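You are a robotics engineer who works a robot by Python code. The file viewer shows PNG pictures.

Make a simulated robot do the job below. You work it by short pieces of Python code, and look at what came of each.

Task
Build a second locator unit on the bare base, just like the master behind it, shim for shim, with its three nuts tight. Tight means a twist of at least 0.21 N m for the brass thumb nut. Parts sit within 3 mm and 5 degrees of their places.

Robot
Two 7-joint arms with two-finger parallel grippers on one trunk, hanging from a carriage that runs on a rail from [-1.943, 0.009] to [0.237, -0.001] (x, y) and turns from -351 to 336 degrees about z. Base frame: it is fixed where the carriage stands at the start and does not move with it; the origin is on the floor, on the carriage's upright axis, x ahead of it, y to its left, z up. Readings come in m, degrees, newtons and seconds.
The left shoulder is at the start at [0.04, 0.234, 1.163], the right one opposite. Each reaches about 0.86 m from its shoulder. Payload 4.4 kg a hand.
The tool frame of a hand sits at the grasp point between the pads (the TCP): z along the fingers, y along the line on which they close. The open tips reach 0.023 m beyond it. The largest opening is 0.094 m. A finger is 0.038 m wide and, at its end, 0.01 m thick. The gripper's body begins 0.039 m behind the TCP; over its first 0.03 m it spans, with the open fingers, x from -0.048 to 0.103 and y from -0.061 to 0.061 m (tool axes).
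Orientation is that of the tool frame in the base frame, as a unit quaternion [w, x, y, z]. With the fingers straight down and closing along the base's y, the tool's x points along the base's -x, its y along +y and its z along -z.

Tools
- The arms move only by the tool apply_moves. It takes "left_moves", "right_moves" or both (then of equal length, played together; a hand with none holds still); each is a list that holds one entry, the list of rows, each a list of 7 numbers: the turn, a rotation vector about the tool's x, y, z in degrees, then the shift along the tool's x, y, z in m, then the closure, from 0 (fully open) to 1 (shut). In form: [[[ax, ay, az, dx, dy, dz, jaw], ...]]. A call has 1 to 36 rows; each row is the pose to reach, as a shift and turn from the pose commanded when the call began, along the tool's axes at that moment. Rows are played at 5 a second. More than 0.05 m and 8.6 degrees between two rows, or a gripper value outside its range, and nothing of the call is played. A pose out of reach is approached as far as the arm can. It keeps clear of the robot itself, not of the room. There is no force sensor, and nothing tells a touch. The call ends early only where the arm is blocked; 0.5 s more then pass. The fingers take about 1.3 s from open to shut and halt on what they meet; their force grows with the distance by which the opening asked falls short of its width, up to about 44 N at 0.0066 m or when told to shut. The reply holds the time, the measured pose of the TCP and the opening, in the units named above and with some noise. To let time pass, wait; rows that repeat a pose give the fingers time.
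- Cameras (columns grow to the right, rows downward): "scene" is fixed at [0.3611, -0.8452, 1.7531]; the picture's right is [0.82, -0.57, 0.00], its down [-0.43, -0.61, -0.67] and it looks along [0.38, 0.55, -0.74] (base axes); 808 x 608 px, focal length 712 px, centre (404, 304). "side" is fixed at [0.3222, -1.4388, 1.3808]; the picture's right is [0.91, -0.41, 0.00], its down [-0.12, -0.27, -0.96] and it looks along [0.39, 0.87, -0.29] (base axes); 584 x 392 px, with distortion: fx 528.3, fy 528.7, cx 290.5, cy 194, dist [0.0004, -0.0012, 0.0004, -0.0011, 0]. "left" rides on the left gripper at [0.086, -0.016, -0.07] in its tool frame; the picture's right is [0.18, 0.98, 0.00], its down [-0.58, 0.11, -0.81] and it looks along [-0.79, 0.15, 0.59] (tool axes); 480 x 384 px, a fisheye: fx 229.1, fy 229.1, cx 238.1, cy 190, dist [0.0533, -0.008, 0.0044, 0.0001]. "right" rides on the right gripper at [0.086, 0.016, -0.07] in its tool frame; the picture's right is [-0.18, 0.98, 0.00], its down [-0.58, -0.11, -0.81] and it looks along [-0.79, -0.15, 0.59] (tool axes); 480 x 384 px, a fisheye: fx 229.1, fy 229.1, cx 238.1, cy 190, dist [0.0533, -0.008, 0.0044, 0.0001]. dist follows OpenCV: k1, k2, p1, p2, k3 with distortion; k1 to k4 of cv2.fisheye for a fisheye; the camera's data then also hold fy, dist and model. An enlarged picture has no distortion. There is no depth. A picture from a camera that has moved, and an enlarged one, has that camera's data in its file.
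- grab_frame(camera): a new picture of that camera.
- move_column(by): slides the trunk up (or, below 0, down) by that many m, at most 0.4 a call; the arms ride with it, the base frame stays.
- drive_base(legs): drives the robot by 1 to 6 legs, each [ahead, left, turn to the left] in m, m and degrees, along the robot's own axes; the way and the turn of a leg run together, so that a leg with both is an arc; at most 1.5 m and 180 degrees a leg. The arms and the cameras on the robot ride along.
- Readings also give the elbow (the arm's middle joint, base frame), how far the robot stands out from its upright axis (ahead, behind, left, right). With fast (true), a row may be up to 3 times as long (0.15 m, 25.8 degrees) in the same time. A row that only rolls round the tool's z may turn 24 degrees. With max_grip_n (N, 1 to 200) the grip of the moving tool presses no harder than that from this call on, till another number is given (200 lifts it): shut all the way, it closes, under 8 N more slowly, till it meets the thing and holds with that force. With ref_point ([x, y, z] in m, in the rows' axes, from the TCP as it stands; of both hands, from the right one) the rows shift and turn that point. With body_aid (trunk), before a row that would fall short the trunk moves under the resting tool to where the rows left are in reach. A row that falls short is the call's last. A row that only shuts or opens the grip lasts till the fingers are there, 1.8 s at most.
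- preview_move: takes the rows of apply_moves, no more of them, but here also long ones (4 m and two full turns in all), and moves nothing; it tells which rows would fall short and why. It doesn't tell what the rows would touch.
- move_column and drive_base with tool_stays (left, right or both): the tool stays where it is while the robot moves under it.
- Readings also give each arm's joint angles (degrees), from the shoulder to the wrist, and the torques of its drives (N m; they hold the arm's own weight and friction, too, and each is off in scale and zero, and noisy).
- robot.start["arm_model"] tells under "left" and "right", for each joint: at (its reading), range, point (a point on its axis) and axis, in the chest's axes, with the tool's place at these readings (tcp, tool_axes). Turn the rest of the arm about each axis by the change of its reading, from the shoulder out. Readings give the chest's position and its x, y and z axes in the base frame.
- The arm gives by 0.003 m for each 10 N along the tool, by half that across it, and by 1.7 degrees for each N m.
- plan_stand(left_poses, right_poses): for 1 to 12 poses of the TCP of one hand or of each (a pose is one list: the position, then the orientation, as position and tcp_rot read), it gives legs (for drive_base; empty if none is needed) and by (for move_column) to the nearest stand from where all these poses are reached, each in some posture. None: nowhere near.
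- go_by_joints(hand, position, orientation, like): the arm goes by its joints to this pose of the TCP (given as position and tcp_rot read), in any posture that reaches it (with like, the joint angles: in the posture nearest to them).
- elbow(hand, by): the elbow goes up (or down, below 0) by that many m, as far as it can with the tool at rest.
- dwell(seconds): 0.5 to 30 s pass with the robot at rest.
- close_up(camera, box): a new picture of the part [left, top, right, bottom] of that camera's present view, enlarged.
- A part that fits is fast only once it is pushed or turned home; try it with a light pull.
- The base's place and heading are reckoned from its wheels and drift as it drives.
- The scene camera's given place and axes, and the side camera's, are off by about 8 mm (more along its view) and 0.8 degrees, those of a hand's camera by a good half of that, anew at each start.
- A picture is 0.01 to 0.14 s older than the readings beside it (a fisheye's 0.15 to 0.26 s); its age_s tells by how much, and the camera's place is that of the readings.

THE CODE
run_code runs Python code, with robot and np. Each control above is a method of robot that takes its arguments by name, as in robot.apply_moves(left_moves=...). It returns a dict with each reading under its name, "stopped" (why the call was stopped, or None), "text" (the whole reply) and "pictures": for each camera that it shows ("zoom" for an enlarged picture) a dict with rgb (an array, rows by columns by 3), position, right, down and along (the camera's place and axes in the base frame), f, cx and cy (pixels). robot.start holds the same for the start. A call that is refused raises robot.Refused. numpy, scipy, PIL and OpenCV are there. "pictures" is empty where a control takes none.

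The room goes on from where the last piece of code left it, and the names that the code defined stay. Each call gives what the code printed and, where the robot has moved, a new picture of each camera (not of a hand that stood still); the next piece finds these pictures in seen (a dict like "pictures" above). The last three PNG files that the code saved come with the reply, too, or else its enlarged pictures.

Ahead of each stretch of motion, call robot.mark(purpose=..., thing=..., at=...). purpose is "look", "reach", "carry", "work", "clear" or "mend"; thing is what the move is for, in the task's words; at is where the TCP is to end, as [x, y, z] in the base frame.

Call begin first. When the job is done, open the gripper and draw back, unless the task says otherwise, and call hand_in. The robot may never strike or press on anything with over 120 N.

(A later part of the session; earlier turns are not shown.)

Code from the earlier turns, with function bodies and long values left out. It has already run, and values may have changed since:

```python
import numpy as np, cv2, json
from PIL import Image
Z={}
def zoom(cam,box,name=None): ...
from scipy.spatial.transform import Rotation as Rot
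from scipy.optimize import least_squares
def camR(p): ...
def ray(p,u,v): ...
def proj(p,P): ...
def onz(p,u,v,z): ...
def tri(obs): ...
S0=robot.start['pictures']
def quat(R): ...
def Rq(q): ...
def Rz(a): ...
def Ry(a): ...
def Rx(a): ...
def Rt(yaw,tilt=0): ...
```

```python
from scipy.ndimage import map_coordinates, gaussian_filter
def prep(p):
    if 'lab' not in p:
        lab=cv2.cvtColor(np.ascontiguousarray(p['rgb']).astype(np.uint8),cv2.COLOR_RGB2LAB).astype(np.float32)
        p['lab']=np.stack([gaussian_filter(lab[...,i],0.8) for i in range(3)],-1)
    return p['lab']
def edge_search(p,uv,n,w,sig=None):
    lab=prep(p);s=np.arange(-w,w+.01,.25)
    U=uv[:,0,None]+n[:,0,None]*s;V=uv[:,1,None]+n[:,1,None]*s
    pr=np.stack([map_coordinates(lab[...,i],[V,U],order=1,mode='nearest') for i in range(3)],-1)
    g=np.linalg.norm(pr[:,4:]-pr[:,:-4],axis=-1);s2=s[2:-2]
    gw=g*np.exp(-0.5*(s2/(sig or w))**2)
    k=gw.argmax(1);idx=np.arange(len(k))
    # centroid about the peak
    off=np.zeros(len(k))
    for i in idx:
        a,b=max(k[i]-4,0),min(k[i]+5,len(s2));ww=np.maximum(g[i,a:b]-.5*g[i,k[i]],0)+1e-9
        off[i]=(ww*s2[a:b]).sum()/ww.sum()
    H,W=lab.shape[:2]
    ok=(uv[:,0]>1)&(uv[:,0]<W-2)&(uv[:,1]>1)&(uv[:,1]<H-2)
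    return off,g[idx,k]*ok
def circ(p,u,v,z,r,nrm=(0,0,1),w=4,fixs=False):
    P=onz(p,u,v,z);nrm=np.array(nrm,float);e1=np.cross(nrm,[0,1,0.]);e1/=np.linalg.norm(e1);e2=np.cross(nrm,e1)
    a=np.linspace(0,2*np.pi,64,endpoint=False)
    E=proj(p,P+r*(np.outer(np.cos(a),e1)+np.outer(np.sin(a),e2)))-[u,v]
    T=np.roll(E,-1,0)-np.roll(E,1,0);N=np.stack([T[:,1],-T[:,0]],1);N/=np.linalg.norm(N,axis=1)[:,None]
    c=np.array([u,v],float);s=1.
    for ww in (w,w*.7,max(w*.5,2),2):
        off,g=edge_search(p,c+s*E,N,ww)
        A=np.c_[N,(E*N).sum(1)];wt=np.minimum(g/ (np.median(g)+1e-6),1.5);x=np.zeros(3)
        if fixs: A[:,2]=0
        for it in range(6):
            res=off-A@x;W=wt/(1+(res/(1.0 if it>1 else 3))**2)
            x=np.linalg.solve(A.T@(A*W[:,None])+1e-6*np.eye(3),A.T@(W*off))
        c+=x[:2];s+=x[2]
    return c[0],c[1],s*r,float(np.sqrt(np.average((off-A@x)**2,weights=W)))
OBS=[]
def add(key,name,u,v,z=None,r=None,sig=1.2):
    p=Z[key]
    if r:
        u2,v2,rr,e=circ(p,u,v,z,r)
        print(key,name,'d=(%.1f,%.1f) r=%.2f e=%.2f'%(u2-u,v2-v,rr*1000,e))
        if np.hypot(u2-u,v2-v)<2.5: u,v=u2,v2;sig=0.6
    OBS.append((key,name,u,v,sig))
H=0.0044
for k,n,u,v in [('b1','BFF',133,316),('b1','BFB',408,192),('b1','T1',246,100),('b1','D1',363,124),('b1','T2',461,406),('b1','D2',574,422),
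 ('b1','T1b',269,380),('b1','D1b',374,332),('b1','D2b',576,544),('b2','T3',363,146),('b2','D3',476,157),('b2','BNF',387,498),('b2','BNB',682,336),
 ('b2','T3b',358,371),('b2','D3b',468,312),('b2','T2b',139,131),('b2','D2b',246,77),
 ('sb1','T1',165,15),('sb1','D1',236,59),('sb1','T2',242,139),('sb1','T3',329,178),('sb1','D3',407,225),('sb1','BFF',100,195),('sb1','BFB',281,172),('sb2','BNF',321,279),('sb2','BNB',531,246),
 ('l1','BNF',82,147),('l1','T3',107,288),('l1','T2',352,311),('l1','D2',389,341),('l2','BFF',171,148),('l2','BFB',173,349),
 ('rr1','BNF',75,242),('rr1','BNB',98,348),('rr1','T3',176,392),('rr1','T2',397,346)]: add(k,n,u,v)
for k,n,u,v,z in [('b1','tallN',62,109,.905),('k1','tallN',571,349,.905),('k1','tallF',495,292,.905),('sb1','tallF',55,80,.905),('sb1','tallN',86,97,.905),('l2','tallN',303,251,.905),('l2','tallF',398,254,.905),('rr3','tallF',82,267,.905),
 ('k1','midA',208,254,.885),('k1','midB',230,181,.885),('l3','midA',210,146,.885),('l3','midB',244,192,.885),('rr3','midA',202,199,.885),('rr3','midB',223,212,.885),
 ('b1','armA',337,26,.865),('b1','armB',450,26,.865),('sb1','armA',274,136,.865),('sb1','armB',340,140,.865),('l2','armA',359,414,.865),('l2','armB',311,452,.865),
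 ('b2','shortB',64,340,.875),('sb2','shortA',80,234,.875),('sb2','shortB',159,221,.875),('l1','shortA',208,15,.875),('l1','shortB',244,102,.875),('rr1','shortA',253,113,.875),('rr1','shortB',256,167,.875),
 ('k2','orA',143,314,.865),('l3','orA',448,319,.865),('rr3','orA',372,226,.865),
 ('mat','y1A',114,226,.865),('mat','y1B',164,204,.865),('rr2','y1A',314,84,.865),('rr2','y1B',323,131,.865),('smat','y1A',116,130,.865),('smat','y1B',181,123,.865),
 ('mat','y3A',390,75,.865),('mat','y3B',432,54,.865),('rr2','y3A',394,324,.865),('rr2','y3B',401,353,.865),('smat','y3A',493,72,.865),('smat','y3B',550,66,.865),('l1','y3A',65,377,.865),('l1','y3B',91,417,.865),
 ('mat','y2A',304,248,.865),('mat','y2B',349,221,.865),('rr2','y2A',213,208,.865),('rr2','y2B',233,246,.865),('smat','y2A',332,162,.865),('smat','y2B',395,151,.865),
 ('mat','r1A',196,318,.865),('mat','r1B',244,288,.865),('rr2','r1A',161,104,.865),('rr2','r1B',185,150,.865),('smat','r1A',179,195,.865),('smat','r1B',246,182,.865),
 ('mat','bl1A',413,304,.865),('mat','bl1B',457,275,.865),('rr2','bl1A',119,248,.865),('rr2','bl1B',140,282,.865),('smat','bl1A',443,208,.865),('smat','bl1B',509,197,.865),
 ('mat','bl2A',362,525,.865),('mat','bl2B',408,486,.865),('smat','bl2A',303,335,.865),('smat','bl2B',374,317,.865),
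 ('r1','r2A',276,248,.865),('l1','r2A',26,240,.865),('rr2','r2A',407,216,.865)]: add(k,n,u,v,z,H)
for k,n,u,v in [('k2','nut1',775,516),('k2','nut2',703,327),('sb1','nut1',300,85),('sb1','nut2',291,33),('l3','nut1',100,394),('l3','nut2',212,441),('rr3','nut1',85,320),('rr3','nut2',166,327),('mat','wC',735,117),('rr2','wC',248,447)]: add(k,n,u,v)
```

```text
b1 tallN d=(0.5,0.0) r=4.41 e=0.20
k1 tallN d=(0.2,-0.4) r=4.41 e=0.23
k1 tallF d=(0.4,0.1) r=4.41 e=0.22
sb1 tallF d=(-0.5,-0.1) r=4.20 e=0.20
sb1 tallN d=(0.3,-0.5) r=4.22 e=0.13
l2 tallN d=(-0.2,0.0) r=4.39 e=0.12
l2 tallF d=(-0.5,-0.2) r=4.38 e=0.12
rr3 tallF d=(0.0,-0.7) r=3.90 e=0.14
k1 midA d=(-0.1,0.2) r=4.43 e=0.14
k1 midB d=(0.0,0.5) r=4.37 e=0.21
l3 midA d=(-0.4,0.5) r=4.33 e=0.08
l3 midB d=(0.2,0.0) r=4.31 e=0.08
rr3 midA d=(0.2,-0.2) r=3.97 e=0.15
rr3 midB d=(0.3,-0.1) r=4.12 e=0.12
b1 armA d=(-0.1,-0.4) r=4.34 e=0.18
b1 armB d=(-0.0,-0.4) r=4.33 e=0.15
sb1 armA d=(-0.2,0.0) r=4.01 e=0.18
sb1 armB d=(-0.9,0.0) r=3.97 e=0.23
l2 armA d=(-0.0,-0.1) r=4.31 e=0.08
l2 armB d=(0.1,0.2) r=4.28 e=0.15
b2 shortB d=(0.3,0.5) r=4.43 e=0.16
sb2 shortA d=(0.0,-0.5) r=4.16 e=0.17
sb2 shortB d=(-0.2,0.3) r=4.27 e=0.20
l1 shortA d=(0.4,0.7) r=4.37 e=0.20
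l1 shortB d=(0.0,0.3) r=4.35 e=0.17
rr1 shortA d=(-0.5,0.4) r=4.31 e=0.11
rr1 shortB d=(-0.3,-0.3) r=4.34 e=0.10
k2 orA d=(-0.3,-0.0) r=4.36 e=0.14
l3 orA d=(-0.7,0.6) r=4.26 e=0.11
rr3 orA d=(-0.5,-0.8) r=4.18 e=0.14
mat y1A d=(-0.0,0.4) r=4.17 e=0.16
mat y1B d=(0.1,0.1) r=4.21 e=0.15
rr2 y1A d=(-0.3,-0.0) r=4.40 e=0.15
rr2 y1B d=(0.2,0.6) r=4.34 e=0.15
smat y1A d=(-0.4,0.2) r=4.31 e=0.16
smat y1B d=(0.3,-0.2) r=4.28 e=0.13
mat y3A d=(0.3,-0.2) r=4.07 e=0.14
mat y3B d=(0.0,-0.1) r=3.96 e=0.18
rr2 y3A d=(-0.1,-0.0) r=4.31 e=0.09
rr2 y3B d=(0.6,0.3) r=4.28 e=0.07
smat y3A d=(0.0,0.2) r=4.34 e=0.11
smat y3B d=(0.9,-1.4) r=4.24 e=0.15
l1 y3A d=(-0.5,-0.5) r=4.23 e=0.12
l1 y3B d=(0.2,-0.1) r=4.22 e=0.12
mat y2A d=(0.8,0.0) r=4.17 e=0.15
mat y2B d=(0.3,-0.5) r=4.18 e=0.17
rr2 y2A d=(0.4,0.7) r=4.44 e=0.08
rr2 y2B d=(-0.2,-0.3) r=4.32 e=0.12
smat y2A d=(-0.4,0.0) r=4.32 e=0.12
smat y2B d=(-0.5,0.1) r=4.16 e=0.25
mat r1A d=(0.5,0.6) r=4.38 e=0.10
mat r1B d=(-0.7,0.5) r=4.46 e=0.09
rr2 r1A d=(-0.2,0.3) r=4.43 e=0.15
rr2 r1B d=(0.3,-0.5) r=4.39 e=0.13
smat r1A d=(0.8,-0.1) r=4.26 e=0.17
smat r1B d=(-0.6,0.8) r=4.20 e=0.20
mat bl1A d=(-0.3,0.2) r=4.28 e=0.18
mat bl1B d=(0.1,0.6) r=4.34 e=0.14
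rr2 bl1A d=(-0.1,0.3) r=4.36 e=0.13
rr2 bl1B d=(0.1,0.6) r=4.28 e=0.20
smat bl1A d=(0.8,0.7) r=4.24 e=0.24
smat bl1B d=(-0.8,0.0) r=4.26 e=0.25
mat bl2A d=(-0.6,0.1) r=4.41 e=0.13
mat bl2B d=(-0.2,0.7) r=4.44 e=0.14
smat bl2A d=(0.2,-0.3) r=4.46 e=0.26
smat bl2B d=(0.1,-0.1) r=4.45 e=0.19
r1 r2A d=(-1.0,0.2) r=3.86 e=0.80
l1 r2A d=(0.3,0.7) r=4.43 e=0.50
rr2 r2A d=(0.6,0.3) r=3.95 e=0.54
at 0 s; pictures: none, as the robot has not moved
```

```python
CAMOF={}
for k,p in Z.items():
    for c in S0:
        if np.allclose(p['position'],S0[c]['position'],atol=2e-3): CAMOF[k]=c
CAMS=['scene','side','left','right']
DEL={c:np.zeros(6) for c in CAMS}
def corr(p,d):
    q=dict(p);R=camR(p);R2=R@Rot.from_rotvec(d[:3]).as_matrix()
    q['position']=np.array(p['position'])+R@d[3:];q['right'],q['down'],q['along']=R2.T
    return q
names=sorted({o[1] for o in OBS});PT={}
for n in names:
    ob=[(Z[k],u,v) for k,m,u,v,s in OBS if m==n]
    if len({CAMOF[k] for k,m,u,v,s in OBS if m==n})>1: PT[n]=tri(ob)[0]
    else: PT[n]=onz(*ob[0],0.865)
def ba():
    x0=np.r_[np.concatenate([DEL[c] for c in CAMS]),np.concatenate([PT[n] for n in names])]
    def f(x):
        D={c:x[6*i:6*i+6] for i,c in enumerate(CAMS)};P={n:x[24+3*i:27+3*i] for i,n in enumerate(names)}
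        cz={k:corr({a:b for a,b in Z[k].items() if a not in('rgb','lab')},D[CAMOF[k]]) for k in {o[0] for o in OBS}}
        r=[(proj(cz[k],P[n])-[u,v])/s for k,n,u,v,s in OBS]
        for c in CAMS:
            s=1 if c in('scene','side') else .55
            r.append(D[c]/(s*np.r_[[np.radians(.5)]*3,.005,.005,.008]))
        for a in ('T1','D1','T2','D2','T3','D3'):
            if a+'b' in P:
                r.append((P[a][:2]-P[a+'b'][:2])/.0002);r.append([(P[a+'b'][2]-P['T3b'][2])/.0002])
        for g in (['BFF','BFB','BNF','BNB'],['nut1','nut2'],['y1A','y1B','y3A','y3B','y2A','y2B'],['bl1A','bl1B','bl2A','bl2B'],['tallN','tallF'],['midA','midB'],['shortA','shortB']):
            z=np.array([P[a][2] for a in g]);r.append((z-z.mean())/.0001)
        return np.concatenate(r)
    s=least_squares(f,x0,loss='soft_l1',x_scale=.001)
    for i,c in enumerate(CAMS): DEL[c]=s.x[6*i:6*i+6];print(c,np.degrees(DEL[c][:3]),DEL[c][3:]*1000)
    for i,n in enumerate(names): PT[n]=s.x[24+3*i:27+3*i]
    r=f(s.x)[:2*len(OBS)].reshape(-1,2);print('rms',np.sqrt((r**2).mean()))
    for o,e in zip(OBS,r):
        if np.abs(e).max()>1.8: print(o[:2],e)
ba()
for n in names: print(n,PT[n])
for a,b in [('T1','D1'),('T2','D2'),('T3','D3'),('T1','T2'),('T2','T3'),('tallN','tallF'),('midA','midB'),('y1A','y1B'),('BFF','BNF'),('BFF','BFB'),('armA','armB')]:
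    d=PT[b]-PT[a];print(a,b,np.hypot(*d[:2])*1000,np.degrees(np.arctan2(d[1],d[0])))
```

```text
scene [ 0.7624  0.1554 -0.0018] [ 4.9685 -1.6366 16.7779]
side [ 0.4731 -0.2498 -0.2871] [-0.9985  4.43   -2.0861]
left [-0.5039  0.0498 -0.3494] [-1.913   2.5818 -2.4367]
right [ 0.1505 -0.0288  0.4799] [ 1.5359 -2.3356 -3.5451]
rms 0.3135586200818557
BFB [ 0.8779 -0.0068  0.8816]
BFF [ 0.7817 -0.0065  0.8816]
BNB [ 0.8761 -0.3017  0.8816]
BNF [ 0.7801 -0.3011  0.8816]
D1 [ 0.8386 -0.0489  0.9567]
D1b [ 0.8385 -0.0489  0.8765]
D2 [ 0.838  -0.1541  0.9248]
D2b [ 0.838  -0.154   0.8765]
D3 [ 0.8372 -0.2594  0.9378]
D3b [ 0.8372 -0.2594  0.8765]
T1 [ 0.8025 -0.0483  0.9825]
T1b [ 0.8025 -0.0483  0.8765]
T2 [ 0.8019 -0.1538  0.9508]
T2b [ 0.8019 -0.1538  0.8765]
T3 [ 0.8013 -0.2591  0.9637]
T3b [ 0.8013 -0.2591  0.8765]
armA [0.9078 0.0809 0.8723]
armB [0.9373 0.0602 0.8724]
bl1A [ 0.8428 -0.5434  0.8731]
bl1B [ 0.8788 -0.5446  0.8731]
bl2A [ 0.7246 -0.6281  0.8731]
bl2B [ 0.7606 -0.6264  0.8731]
midA [0.7333 0.1729 0.8966]
midB [0.7553 0.2013 0.8966]
nut1 [0.9544 0.1606 0.8738]
nut2 [0.9913 0.2663 0.8738]
orA [0.8349 0.3873 0.8725]
r1A [ 0.7301 -0.476   0.8721]
r1B [ 0.7661 -0.4762  0.8722]
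r2A [ 0.8539 -0.3778  0.8665]
shortA [ 0.7053 -0.2099  0.8814]
shortB [ 0.7413 -0.2095  0.8814]
tallF [0.7875 0.0836 0.9165]
tallN [0.7931 0.048  0.9165]
wC [ 1.1277 -0.5583  0.8586]
y1A [ 0.7269 -0.3968  0.8752]
y1B [ 0.7626 -0.4017  0.8752]
y2A [ 0.8142 -0.4771  0.8752]
y2B [ 0.8503 -0.4779  0.8752]
y3A [ 0.951  -0.4069  0.8752]
y3B [ 0.9869 -0.4099  0.8752]
T1 D1 36.072089034817346 -0.9410344758681324
T2 D2 36.082823822378856 -0.3773075136433365
T3 D3 35.9361340259203 -0.48910046324063555
T1 T2 105.5358268747963 -90.33378397256791
T2 T3 105.31283470912099 -90.30920673792825
tallN tallF 36.01739294185953 99.08982576016098
midA midB 36.00695696378185 52.17879707218586
y1A y1B 36.02282891769411 -7.686378991601855
BFF BNF 294.6284703508817 -90.30660539808866
BFF BFB 96.21598526787992 -0.16662549742952518
armA armB 36.001142572937134 -35.18914861633882
at 0 s; pictures: none, as the robot has not moved
```

```python
def C(k): return corr(Z[k],DEL[CAMOF[k]])
ZT=0.8565
def quad(k,pts,z):
    P=np.array([onz(C(k),u,v,z) for u,v in pts]);d=np.roll(P,-1,0)-P
    print(k,'c',P.mean(0),'sides',np.linalg.norm(d,axis=1)*1000,'ang',np.degrees(np.arctan2(d[:,1],d[:,0])));return P
quad('k1',[(407,295),(511,236),(662,347),(559,407)],.9165)
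quad('k1',[(134,290),(179,145),(303,149),(262,293)],.8966)
print(quad('r2',[(65,255),(387,53),(527,210),(205,421)],.8721))
print(quad('mat',[(67,214),(178,167),(212,213),(99,264)],.8752))
print(quad('mat',[(256,241),(353,181),(399,227),(302,287)],.8752))
print(quad('mat',[(345,65),(438,22),(479,62),(385,108)],.8752))
print(quad('mat',[(362,296),(460,235),(509,282),(410,346)],.8731))
print(quad('mat',[(307,517),(409,435),(464,492),(361,578)],.8731))
print(quad('mat',[(222,398),(328,331),(375,382),(270,456)],.874))
print(quad('mat',[(447,395),(543,327),(599,378),(501,452)],.874))
print('mat',quad('mat',[(54,229),(420,15),(741,306),(358,596)],.8605))
print('base',quad('b2',[(374,566),(745,356),(390,0),(0,146)],.8765))
print('red2 corners')
for a,b,c in [((127,282),(421,179),(23,195)),((243,156),(458,213),(97,264)),((584,272),(344,282),None),((470,406),(304,251),None)]:
    ob=[(C('r1'),*a),(C('rr2'),*b)]+([(C('l1'),*c)] if c else [])
    print(tri(ob))
print('wA',tri([(C('r1'),356,305),(C('rr2'),362,237),(C('smat'),332,94)]))
print('wB',tri([(C('r2'),387,364),(C('rr2'),112,129),(C('smat'),233,220)]))
print('wC r',circ(C('mat'),735,117,.8595,.012))
print('wA r',circ(C('r1'),356,305,.874,.012))
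print('nut r',circ(C('k2'),703,327,.8738,.014))
print('ridge red2',[onz(C('r1'),*a,.870) for a in [(225,373),(272,423),(470,225)]],onz(C('r1'),272,443,.8605))
print('ridge y2',[onz(C('r1'),*a,.870) for a in [(718,468),(769,520)]])
print('master nuts',tri([(C('m1'),290,207),(C('s1'),196,98)]),tri([(C('m2'),299,230),(C('s2'),104,117)]),tri([(C('m3'),326,249),(C('s2'),245,143)]))
print('master pin tip',tri([(C('m1'),503,51),(C('s1'),336,40)]),'pin base',tri([(C('m1'),485,196),(C('s1'),333,139)]))
print('master arm corners',tri([(C('m1'),277,341),(C('s1'),181,160)]),tri([(C('m1'),578,215),(C('s1'),387,143)]),tri([(C('m1'),181,269),(C('s1'),138,144)]))
print('master dowel hole',tri([(C('m1'),390,238),(C('s1'),269,143)]))
print('orange top',tri([(C('m3'),634,102),(C('s2'),442,78)]),tri([(C('m3'),316,398),(C('s2'),229,218)]),tri([(C('m3'),545,281),(C('s2'),401,197)]))
print('black top',tri([(C('m2'),628,147),(C('s2'),299,107)]),tri([(C('m2'),288,388),(C('s2'),88,187)]))
```

```text
k1 c [0.7906 0.0656 0.9165] sides [39.8669 71.7539 38.8755 71.2786] ang [   9.4105  -81.0565 -171.2882   99.7397]
k1 c [0.7445 0.1869 0.8966] sides [71.8765 39.8641 71.2748 39.5807] ang [  52.5827  -37.8511 -127.6451  143.0176]
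r2 c [ 0.7484 -0.4766  0.8721] sides [80.0549 43.1283 79.3586 43.3254] ang [ -0.3612 -90.5931 179.779   90.329 ]
[[ 0.7084 -0.4547  0.8721]
 [ 0.7884 -0.4552  0.8721]
 [ 0.788  -0.4983  0.8721]
 [ 0.7086 -0.498   0.8721]]
mat c [ 0.7455 -0.3985  0.8752] sides [80.0762 40.1731 80.7765 41.2025] ang [ -8.4023 -95.7869 172.3463  83.1828]
[[ 0.7081 -0.3725  0.8752]
 [ 0.7873 -0.3842  0.8752]
 [ 0.7833 -0.4241  0.8752]
 [ 0.7032 -0.4134  0.8752]]
mat c [ 0.8331 -0.4773  0.8752] sides [79.5889 42.3763 77.8873 41.2304] ang [ -0.6998 -89.7061 178.4085  92.7012]
[[ 0.7928 -0.4559  0.8752]
 [ 0.8724 -0.4569  0.8752]
 [ 0.8726 -0.4992  0.8752]
 [ 0.7947 -0.4971  0.8752]]
mat c [ 0.9699 -0.4081  0.8752] sides [79.0458 41.9201 79.5478 42.6488] ang [ -6.094  -92.9577 174.4489  86.3183]
[[ 0.9318 -0.3828  0.8752]
 [ 1.0104 -0.3912  0.8752]
 [ 1.0083 -0.4331  0.8752]
 [ 0.9291 -0.4254  0.8752]]
mat c [ 0.8614 -0.5439  0.8731] sides [79.5432 41.4469 79.6972 41.4431] ang [ -1.9732 -89.1607 178.0293  90.6263]
[[ 0.8214 -0.5218  0.8731]
 [ 0.9009 -0.5246  0.8731]
 [ 0.9015 -0.566   0.8731]
 [ 0.8219 -0.5633  0.8731]]
mat c [ 0.7435 -0.627   0.8731] sides [79.2667 42.3532 79.3283 42.1185] ang [   2.3252  -87.8731 -177.8445   92.0426]
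[[ 0.7032 -0.6075  0.8731]
 [ 0.7824 -0.6043  0.8731]
 [ 0.7839 -0.6466  0.8731]
 [ 0.7047 -0.6496  0.8731]]
mat c [ 0.7488 -0.548   0.874 ] sides [79.0587 40.7397 79.4997 43.121 ] ang [ -1.758  -89.6145 179.9685  89.7288]
[[ 0.7093 -0.5258  0.874 ]
 [ 0.7883 -0.5282  0.874 ]
 [ 0.7886 -0.569   0.874 ]
 [ 0.7091 -0.5689  0.874 ]]
mat c [ 0.8567 -0.6207  0.874 ] sides [78.1451 42.2312 79.9856 42.8429] ang [ -0.6088 -87.1483 179.8803  90.3427]
[[ 0.8171 -0.599   0.874 ]
 [ 0.8952 -0.5998  0.874 ]
 [ 0.8973 -0.642   0.874 ]
 [ 0.8173 -0.6418  0.874 ]]
mat c [ 0.8577 -0.5123  0.8605] sides [314.8109 283.9054 311.8505 284.1744] ang [ -0.4676 -90.395  179.5783  90.2019]
mat [[ 0.7006 -0.369   0.8605]
 [ 1.0154 -0.3716  0.8605]
 [ 1.0134 -0.6555  0.8605]
 [ 0.7016 -0.6532  0.8605]]
b2 c [ 0.8279 -0.2291  0.8765] sides [121.1615 161.3079 122.8918 177.1219] ang [  0.0249  89.72   172.6304 -90.0236]
base [[ 0.7671 -0.3138  0.8765]
 [ 0.8883 -0.3137  0.8765]
 [ 0.889  -0.1524  0.8765]
 [ 0.7672 -0.1366  0.8765]]
red2 corners
(array([ 0.8263, -0.365 ,  0.8629]), [np.float64(0.3), np.float64(0.5), np.float64(0.3)])
(array([ 0.8678, -0.3517,  0.8587]), [np.float64(0.1), np.float64(0.6), np.float64(0.5)])
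(array([ 0.8932, -0.4239,  0.8792]), [np.float64(0.0), np.float64(0.0)])
(array([ 0.852 , -0.4366,  0.8828]), [np.float64(0.5), np.float64(0.5)])
wA (array([ 0.8518, -0.4034,  0.8778]), [np.float64(0.2), np.float64(0.5), np.float64(0.5)])
wB (array([ 0.7451, -0.5079,  0.8702]), [np.float64(0.1), np.float64(0.2), np.float64(0.3)])
wC r (np.float64(735.0694549009828), np.float64(116.75367709103153), np.float64(0.013191159112415316), 0.1682598238105192)
wA r (np.float64(358.4031378207063), np.float64(308.6890173016698), np.float64(0.011965644080926308), 0.8599834757051487)
nut r (np.float64(702.5415379707628), np.float64(326.7063503277169), np.float64(0.014822772677963864), 0.20690932028114484)
ridge red2 [array([ 0.8245, -0.3975,  0.87  ]), array([ 0.8245, -0.4119,  0.87  ]), array([ 0.8878, -0.3976,  0.87  ])] [ 0.8264 -0.411   0.8605]
ridge y2 [array([ 0.8885, -0.4696,  0.87  ]), array([ 0.8883, -0.4841,  0.87  ])]
master nuts (array([ 1.0928, -0.0499,  1.0526]), [np.float64(0.2), np.float64(0.2)]) (array([ 1.0926, -0.1546,  1.0205]), [np.float64(0.1), np.float64(0.1)]) (array([ 1.0918, -0.2603,  1.0338]), [np.float64(0.1), np.float64(0.1)])
master pin tip (array([ 1.1619, -0.049 ,  1.0727]), [np.float64(0.4), np.float64(0.4)]) pin base (array([ 1.1632, -0.048 ,  1.0286]), [np.float64(0.5), np.float64(0.5)])
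master arm corners (array([ 1.0748, -0.0701,  1.031 ]), [np.float64(0.2), np.float64(0.2)]) (array([ 1.1766, -0.07  ,  1.0299]), [np.float64(0.0), np.float64(0.0)]) (array([ 1.0758, -0.0297,  1.0297]), [np.float64(0.1), np.float64(0.1)])
master dowel hole (array([ 1.1294, -0.0498,  1.0297]), [np.float64(0.1), np.float64(0.1)])
orange top (array([ 1.1656, -0.2806,  1.0568]), [np.float64(0.0), np.float64(0.0)]) (array([ 1.0735, -0.2808,  1.0114]), [np.float64(0.6), np.float64(0.6)]) (array([ 1.1497, -0.2807,  1.0113]), [np.float64(0.3), np.float64(0.3)])
black top (array([ 1.1727, -0.1746,  1.0215]), [np.float64(0.2), np.float64(0.2)]) (array([ 1.0745, -0.1752,  0.998 ]), [np.float64(0.5), np.float64(0.5)])
at 0 s; pictures: none, as the robot has not moved
```

```python
zoom('scene',[300,80,435,181],'k3');zoom('scene',[415,210,550,311],'k4');zoom('side',[285,180,382,245],'sk4')
AM=robot.start['arm_model']
def fk(side,q,full=False):
    m=AM[side];T=np.eye(4);pts=[];axs=[]
    for i in range(7):
        a=np.array(m['axis'][i]);a=a/np.linalg.norm(a);p=np.array(m['point'][i])
        pts.append(T[:3,:3]@p+T[:3,3]);axs.append(T[:3,:3]@a)
        R=Rot.from_rotvec(a*np.radians(q[i]-m['at'][i])).as_matrix();E=np.eye(4);E[:3,:3]=R;E[:3,3]=p-R@p;T=T@E
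    P=T[:3,:3]@np.array(m['tcp'])+T[:3,3];R=T[:3,:3]@np.array(m['tool_axes']).T
    return (P,R,np.array(pts),np.array(axs)) if full else (P,R)
def ik(side,P,R,q0,it=80):
    q=np.array(q0,float);lim=np.array(AM[side]['range'])
    for k in range(it):
        p,r,pts,axs=fk(side,q,True)
        e=np.r_[P-p,.3*Rot.from_matrix(R@r.T).as_rotvec()]
        if np.linalg.norm(e)<2e-4: break
        J=np.r_[np.cross(axs,p-pts).T,.3*axs.T]
        free=np.ones(7,bool)
        for _ in range(3):
            Jf=J*free;dq=np.degrees(Jf.T@np.linalg.solve(Jf@Jf.T+1e-4*np.eye(6),e));dq*=min(1,15/max(np.abs(dq).max(),1e-9))
            bad=((q+dq<lim[:,0])|(q+dq>lim[:,1]))&free
            if not bad.any(): break
            free&=~bad
        q=np.clip(q+dq,lim[:,0],lim[:,1])
    return q,np.linalg.norm(e)
def tochest(P,R,h,cx=0.235,cz=1.163):
    return Rz(-h)@(np.array(P)-[cx,0,cz]),Rz(-h)@R
items=dict(S1=([.82,-.049,.95],0),S2=([.82,-.154,.91],0),S3=([.82,-.259,.93],0),tall=([.79,.066,.92],-81),mid=([.744,.187,.9],52),short=([.723,-.21,.885],0),
 silver=([.922,.07,.885],-35),orange=([.835,.37,.885],-95),black=([1.04,.34,.885],150),nut1=([.954,.16,.885],0),nut2=([.991,.266,.885],0),nut3=([.97,-.1,.885],0),pin=([.96,-.25,.9],0),
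 y1=([.745,-.4,.89],0),y2=([.832,-.477,.89],0),y3=([.969,-.408,.89],0),r1=([.748,-.476,.89],0),r2=([.86,-.394,.89],-70),bl1=([.861,-.544,.89],0),bl2=([.743,-.627,.89],0))
for side,sy in(('left',1),('right',-1)):
    print(side,'      ',' '.join('%6s'%k for k in items))
    for h in (-45,-30,-20,-10,0,10,20,30,45,60,75):
        sh=np.array([.235,0,1.163])+Rz(h)@[.04,.2344*sy,0]
        print('%4d       '%h,' '.join('%6.3f'%np.linalg.norm(np.array(P)+[0,0,.162]-sh) for P,y in items.values()))
m=AM['left'];print(np.linalg.norm(np.subtract(m['point'][3],m['point'][1])),np.linalg.norm(np.subtract(m['point'][5],m['point'][3])))
```

```text
left            S1     S2     S3   tall    mid  short silver orange  black   nut1   nut2   nut3    pin     y1     y2     y3     r1     r2    bl1    bl2
 -45         0.436  0.496  0.561  0.377  0.334  0.470  0.511  0.482  0.654  0.538  0.588  0.602  0.665  0.633  0.743  0.776  0.700  0.693  0.814  0.834
 -30         0.494  0.556  0.623  0.428  0.371  0.530  0.559  0.499  0.682  0.579  0.621  0.658  0.725  0.693  0.804  0.837  0.760  0.754  0.875  0.892
 -20         0.535  0.597  0.663  0.466  0.405  0.569  0.597  0.522  0.710  0.614  0.651  0.699  0.766  0.731  0.842  0.877  0.797  0.794  0.913  0.927
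 -10         0.576  0.637  0.702  0.507  0.442  0.607  0.637  0.552  0.743  0.652  0.687  0.740  0.807  0.766  0.878  0.916  0.830  0.831  0.949  0.959
   0         0.616  0.675  0.739  0.548  0.482  0.642  0.678  0.588  0.781  0.693  0.726  0.780  0.845  0.797  0.910  0.952  0.861  0.866  0.981  0.987
  10         0.655  0.711  0.772  0.588  0.523  0.673  0.718  0.627  0.821  0.734  0.767  0.818  0.881  0.825  0.939  0.985  0.887  0.897  1.008  1.010
  20         0.690  0.743  0.801  0.626  0.563  0.701  0.757  0.667  0.862  0.774  0.808  0.854  0.913  0.848  0.963  1.014  0.908  0.923  1.032  1.028
  30         0.723  0.772  0.826  0.662  0.601  0.726  0.793  0.708  0.903  0.812  0.848  0.887  0.941  0.867  0.982  1.038  0.925  0.945  1.050  1.041
  45         0.764  0.807  0.856  0.709  0.654  0.754  0.842  0.767  0.961  0.865  0.904  0.928  0.975  0.886  1.001  1.065  0.940  0.969  1.068  1.050
  60         0.795  0.832  0.874  0.747  0.700  0.771  0.882  0.821  1.012  0.909  0.953  0.959  0.998  0.893  1.008  1.080  0.944  0.981  1.073  1.047
  75         0.816  0.845  0.880  0.776  0.737  0.778  0.911  0.868  1.055  0.944  0.993  0.979  1.009  0.888  1.003  1.083  0.935  0.981  1.065  1.032
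right            S1     S2     S3   tall    mid  short silver orange  black   nut1   nut2   nut3    pin     y1     y2     y3     r1     r2    bl1    bl2
 -45         0.739  0.729  0.729  0.744  0.757  0.636  0.873  0.936  1.089  0.934  1.012  0.885  0.870  0.688  0.795  0.904  0.718  0.796  0.847  0.785
 -30         0.692  0.677  0.672  0.705  0.727  0.582  0.832  0.912  1.057  0.896  0.978  0.835  0.814  0.628  0.734  0.845  0.657  0.736  0.786  0.724
 -20         0.656  0.639  0.632  0.674  0.701  0.544  0.799  0.889  1.030  0.865  0.949  0.798  0.774  0.588  0.693  0.804  0.616  0.695  0.745  0.686
 -10         0.618  0.599  0.591  0.639  0.672  0.504  0.763  0.863  0.999  0.831  0.917  0.758  0.733  0.548  0.654  0.763  0.578  0.655  0.707  0.651
   0         0.578  0.558  0.550  0.602  0.639  0.463  0.724  0.832  0.964  0.794  0.881  0.717  0.693  0.511  0.618  0.724  0.543  0.616  0.672  0.621
  10         0.537  0.518  0.511  0.562  0.602  0.424  0.684  0.798  0.926  0.754  0.843  0.677  0.653  0.478  0.586  0.688  0.513  0.582  0.642  0.598
  20         0.496  0.479  0.476  0.522  0.564  0.388  0.643  0.761  0.886  0.714  0.803  0.637  0.617  0.451  0.561  0.658  0.491  0.552  0.620  0.584
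  30         0.456  0.444  0.445  0.481  0.524  0.357  0.603  0.721  0.845  0.673  0.762  0.600  0.586  0.433  0.545  0.634  0.478  0.530  0.606  0.580
  45         0.404  0.402  0.416  0.422  0.463  0.324  0.547  0.660  0.784  0.614  0.701  0.555  0.552  0.426  0.539  0.614  0.478  0.514  0.603  0.592
  60         0.367  0.380  0.409  0.373  0.406  0.316  0.502  0.600  0.729  0.564  0.647  0.525  0.539  0.442  0.555  0.616  0.501  0.521  0.623  0.624
  75         0.353  0.383  0.427  0.340  0.358  0.335  0.474  0.547  0.684  0.528  0.605  0.517  0.548  0.479  0.591  0.639  0.543  0.549  0.661  0.672
0.3758465245282973 0.3269519383640354
at 0 s; pictures: 042_zoom.png, 043_zoom.png, 044_zoom.png
```

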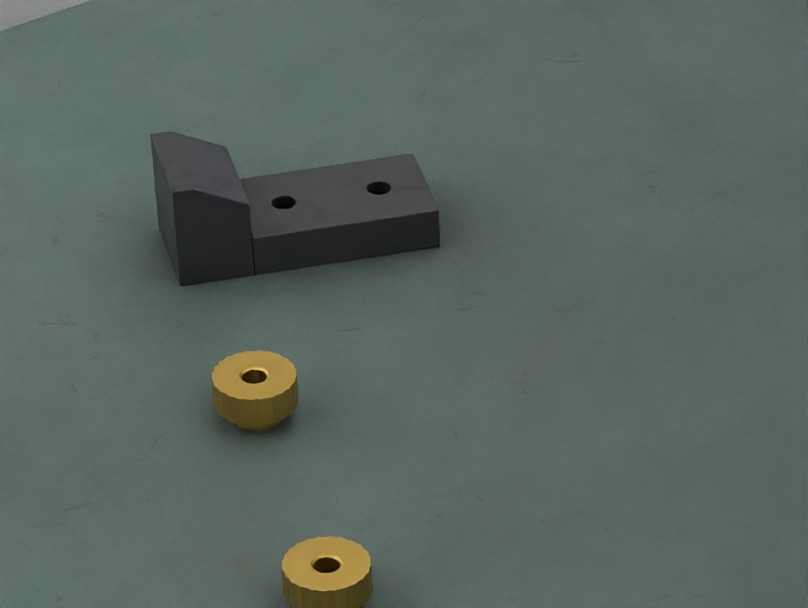

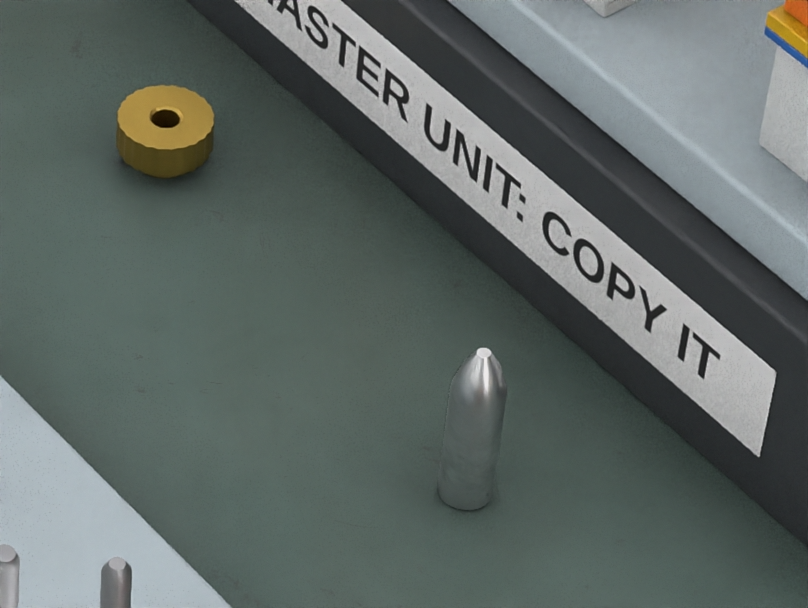

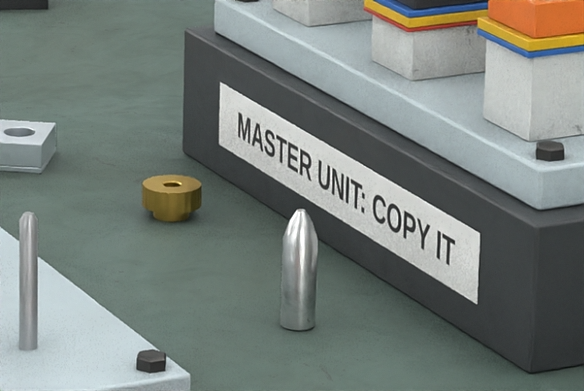

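```python
for k in Z:
    for c in S0:
        if np.allclose(Z[k]['position'],S0[c]['position'],atol=2e-3): CAMOF[k]=c
blA=onz(C('k3'),378,188,.8725);blB=onz(C('k3'),283,202,.8725);print('black',blA,blB,np.degrees(np.arctan2(*(blB-blA)[1::-1])),np.linalg.norm(blB-blA))
print('black rr3',onz(C('rr3'),191,362,.8725),onz(C('rr3'),212,348,.8725))
orB=onz(C('l3'),397,320,.8725);print('orange',PT['orA'],orB,onz(C('rr3'),327,235,.8725),np.degrees(np.arctan2(*(orB-PT['orA'])[1::-1])))
print('nut3',tri([(C('k4'),165,117),(C('sk4'),172,183),(C('sb1'),551,195)]))
print('pin tip',tri([(C('k4'),484,353),(C('sk4'),301,210),(C('rr1'),229,474)]),'foot',tri([(C('k4'),466,488),(C('sk4'),297,324)]))
print('pin dia',(502-443)/Z['k4']['f']*np.dot(np.array([.96,-.25,.88])-C('k4')['position'],C('k4')['along']))
print('arm bore',circ(C('b1'),551,26,.8725,.0085),onz(C('b1'),551,26,.8725))
print('master plinth',onz(C('k4'),808,550,ZT),onz(C('k4'),190,0,ZT))
def swivel_scan(side,P,R,h,cz=1.163,n=24,seed=0):
    Pc,Rc=tochest(P,R,h,cz=cz);rng=np.random.default_rng(seed);lim=np.array(AM[side]['range']);out=[]
    for i in range(n):
        q0=np.array(AM[side]['at'])+rng.normal(size=7)*[30,25,40,20,50,30,80]
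        q,e=ik(side,Pc,Rc,np.clip(q0,lim[:,0],lim[:,1]))
        if e<5e-4:
            el=fk(side,q,True)[2][3];out.append((np.minimum(q-lim[:,0],lim[:,1]-q).min(),q,Rz(h)@el+[.235,0,cz]))
    out.sort(key=lambda a:-a[0]);return out
for side,h,ks in (('left',-30,['mid','tall','S3','S1','S2','orange','black','silver']),('right',-30,['short','S2','S3','y1']),('right',20,['S1','S2','S3','y1','y3','bl1','bl2','r2','pin','nut3']),('right',60,['S1','S2','S3','y1','y3','bl1','bl2','nut1','nut2'])):
    for k in ks:
        o=swivel_scan(side,items[k][0],Rt(items[k][1]),h,n=10)
        print(side,h,k,len(o),*( (round(o[0][0]),o[0][1].round(),o[0][2].round(2)) if o else ()))
```

```text
black [1.0924 0.343  0.8725] [1.0587 0.3551 0.8725] 160.2220606629379 0.0358670116512942
black rr3 [1.0938 0.3444 0.8725] [1.06   0.3535 0.8725]
orange [0.8349 0.3873 0.8725] [0.8419 0.3524 0.8725] [0.8424 0.3527 0.8725] -78.59354788252368
nut3 (array([ 0.9982, -0.0724,  0.8738]), [np.float64(0.3), np.float64(0.2), np.float64(0.1)])
pin tip (array([ 0.983 , -0.2358,  0.912 ]), [np.float64(0.3), np.float64(0.4), np.float64(0.7)]) foot (array([ 0.9835, -0.235 ,  0.8569]), [np.float64(0.4), np.float64(0.4)])
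pin dia 0.016467500383258244
arm bore (np.float64(550.5028881755205), np.float64(25.62807483026218), np.float64(0.008397535852446713), 0.22164145450415532) [0.9635 0.0415 0.8725]
master plinth [ 1.0482 -0.309   0.8565] [ 1.0512 -0.0166  0.8565]
left -30 mid 8 17 [  89.   86. -108.  127.   78.  -75.  125.] [0.62 0.48 1.15]
left -30 tall 9 28 [  96.   65. -111.  116.   85.  -75.    0.] [0.71 0.37 1.17]
left -30 S3 10 36 [  89.   14. -102.   66.   95.  -79.   81.] [0.74 0.05 1.15]
left -30 S1 9 36 [  99.   46. -111.  101.   93.  -75.   83.] [0.75 0.26 1.2 ]
left -30 S2 10 40 [  91.   30. -107.   86.   92.  -74.   85.] [0.76 0.15 1.16]
left -30 orange 9 44 [  80.   96. -101.  100.   87.  -70.  -61.] [0.56 0.51 1.16]
left -30 black 7 18 [  92.   58. -129.   38.  122.  -69.  154.] [0.73 0.34 1.15]
left -30 silver 9 41 [  88.   56. -106.   85.   90.  -72.   24.] [0.74 0.32 1.15]
right -30 short 9 28 [  80.    5.  -95.   79.  -99.   82. -136.] [ 0.47 -0.41  1.1 ]
right -30 S2 9 7 [  81.  -16.  -91.   41.  -97.   84. -152.] [ 0.52 -0.28  1.11]
right -30 S3 9 13 [  87.   -6.  -99.   44.  -87.   82. -159.] [ 0.51 -0.34  1.14]
right -30 y1 9 10 [  86.   16. -104.   64.  -87.   75. -162.] [ 0.44 -0.47  1.13]
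right 20 S1 10 37 [  98.   46. -110.  101.  -87.   75. -106.] [ 0.7  -0.34  1.19]
right 20 S2 10 37 [  86.   61. -100.  105.  -95.   78. -115.] [ 0.66 -0.43  1.14]
right 20 S3 10 37 [  94.   74. -106.  105.  -92.   78. -128.] [ 0.6  -0.49  1.16]
right 20 y1 10 29 [  52.   95.  -74.  111.  -95.   69. -143.] [ 0.48 -0.56  1.17]
right 20 y3 10 31 [ 78.  13.  91.  52. 100.  84. 134.] [ 0.72 -0.2   1.09]
right 20 bl1 2 26 [ 73.  22.  90.  67. 107.  89. 112.] [ 0.71 -0.25  1.07]
right 20 bl2 2 23 [ 70.  29.  94.  78. 108.  92.  93.] [ 0.7  -0.3   1.05]
right 20 r2 9 41 [  88.   79. -106.   87.  -89.   72.  -82.] [ 0.57 -0.51  1.15]
right 20 pin 10 25 [  81.   55.  -93.   68.  -91.   79. -147.] [ 0.67 -0.4   1.12]
right 20 nut3 10 35 [  82.   38.  -96.   60.  -90.   78. -137.] [ 0.72 -0.29  1.12]
right 60 S1 10 16 [ 124.  117. -121.  128. -102.   99. -106.] [ 0.7  -0.35  1.07]
right 60 S2 10 19 [  74.  124. -100.  125.  -96.   66. -118.] [ 0.65 -0.4   1.21]
right 60 S3 10 13 [ 67.  29.  99. 120. 107. 102.  92.] [0.78 0.06 1.03]
right 60 y1 10 31 [ 93.  59. 108. 113.  97.  71.  68.] [ 0.83 -0.1   1.16]
right 60 y3 3 31 [ 68.  59. 111.  68. 100.  84. 111.] [ 0.82 -0.12  1.09]
right 60 bl1 4 47 [108.  81.  98.  66.  76.  68.  96.] [ 0.8  -0.24  1.17]
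right 60 bl2 4 37 [ 91.  94. 110.  65.  81.  71.  83.] [ 0.75 -0.32  1.15]
right 60 nut1 10 42 [  86.   71. -103.   84.  -90.   73. -108.] [ 0.83 -0.13  1.14]
right 60 nut2 8 41 [  86.   52. -106.   56.  -81.   73. -117.] [ 0.82 -0.    1.14]
at 0 s; pictures: none, as the robot has not moved
```

```python
zoom('left',[80,95,200,225],'fl1');zoom('left',[280,125,390,240],'fl2');zoom('side',[40,45,200,135],'fs')
```

```text
at 0 s; pictures: 045_zoom.png, 046_zoom.png, 047_zoom.png
```

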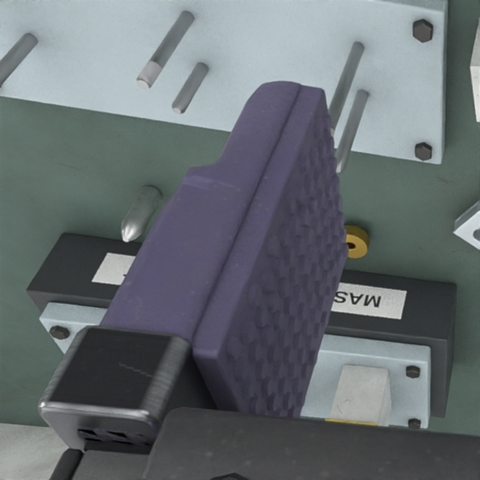

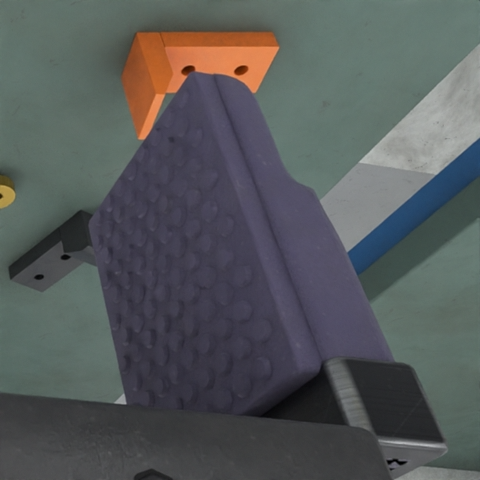

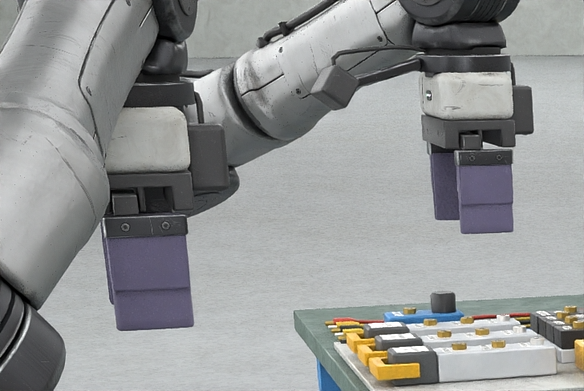

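```python
zoom('right',[90,135,200,250],'fr1');zoom('right',[280,105,400,235],'fr2');zoom('scene',[0,270,150,383],'fsc')
```

```text
at 0 s; pictures: 048_zoom.png, 049_zoom.png, 050_zoom.png
```

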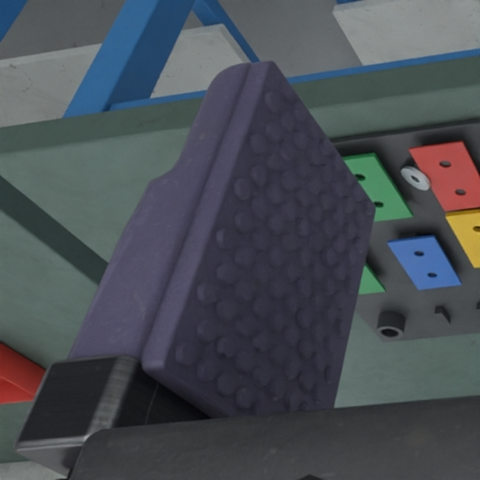

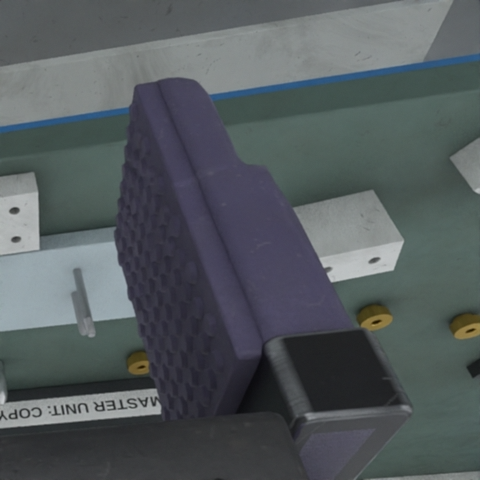

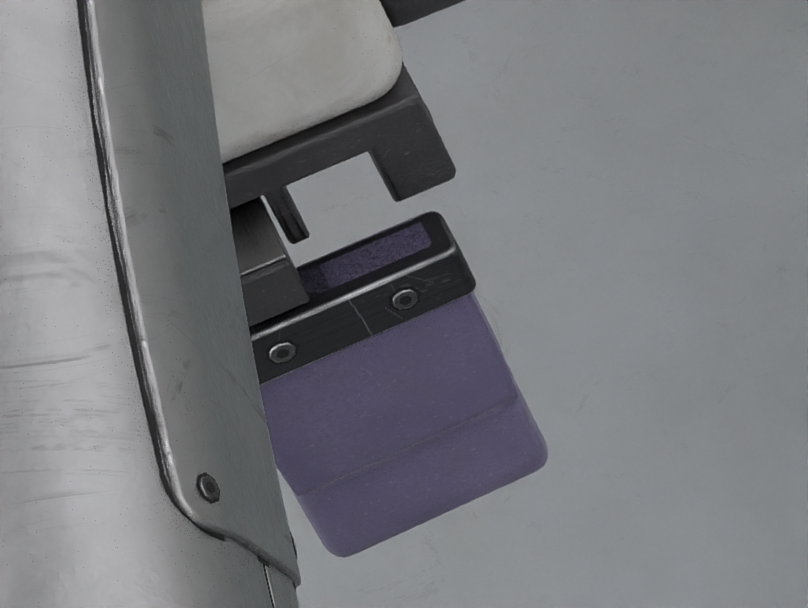

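```python
def T4(R,t):
    T=np.eye(4);T[:3,:3]=R;T[:3,3]=t;return T
def camT(p): return T4(camR(p),p['position'])
def toolT(rd,s): return T4(Rq(rd[s+'_tcp_rot']),rd[s+'_position'])
for s in('left','right'):
    X=np.linalg.inv(toolT(robot.start,s))@camT(S0[s]);print(s);print(X)
def withT(p,T):
    q=dict(p);q['position']=T[:3,3];q['right'],q['down'],q['along']=T[:3,:3].T;return q
def ap(T,P): return np.asarray(P,float)@T[:3,:3].T+T[:3,3]
def draw(p,polys,col=(255,255,0),img=None,sc=1):
    if img is None: img=cv2.resize(np.ascontiguousarray(p['rgb']).astype(np.uint8),None,fx=sc,fy=sc,interpolation=cv2.INTER_CUBIC)
    for P in polys:
        uv=(np.atleast_2d(proj(p,P))+.5)*sc-.5
        cv2.polylines(img,[np.round(np.clip(uv,-5000,5000)*16).astype(np.int32)],False,col,1,cv2.LINE_AA,4)
    return img
def save(name,*imgs):
    h=max(i.shape[0] for i in imgs)
    Image.fromarray(np.hstack([np.pad(i,((0,h-i.shape[0]),(0,0),(0,0))) for i in imgs])).save(name+'.png')
def finger_polys(T,w):
    out=[]
    for s in(1,-1):
        y=s*w/2
        out.append(ap(T,[[.019,y,-.023],[.019,y,.023],[-.019,y,.023],[-.019,y,-.023],[.019,y,-.023]]))
        out.append(ap(T,[[.019,y,.023],[.019,y+s*.01,.023],[-.019,y+s*.01,.023],[-.019,y,.023]]))
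    return out
for k in Z:
    for c in S0:
        if np.allclose(Z[k]['position'],S0[c]['position'],atol=2e-3): CAMOF[k]=c
TL,TR=toolT(robot.start,'left'),toolT(robot.start,'right')
save('o1',*[draw(C(k),finger_polys(TL,.0942)) for k in('fl1','fl2')])
save('o2',*[draw(C(k),finger_polys(TR,.094)) for k in('fr1','fr2')])
save('o3',*[draw(C(k),finger_polys(TR,.094)+finger_polys(TL,.094)) for k in('fs','fsc')])
```

```text
left
[[ 0.1831 -0.5816 -0.7926  0.0869]
 [ 0.9831  0.1095  0.1468 -0.0159]
 [ 0.0014 -0.8061  0.5918 -0.0684]
 [ 0.      0.      0.      1.    ]]
right
[[-0.1846 -0.5803 -0.7932  0.0859]
 [ 0.9828 -0.1068 -0.1506  0.0172]
 [ 0.0027 -0.8073  0.5901 -0.068 ]
 [ 0.      0.      0.      1.    ]]
at 0 s; pictures: o1.png, o2.png, o3.png
```

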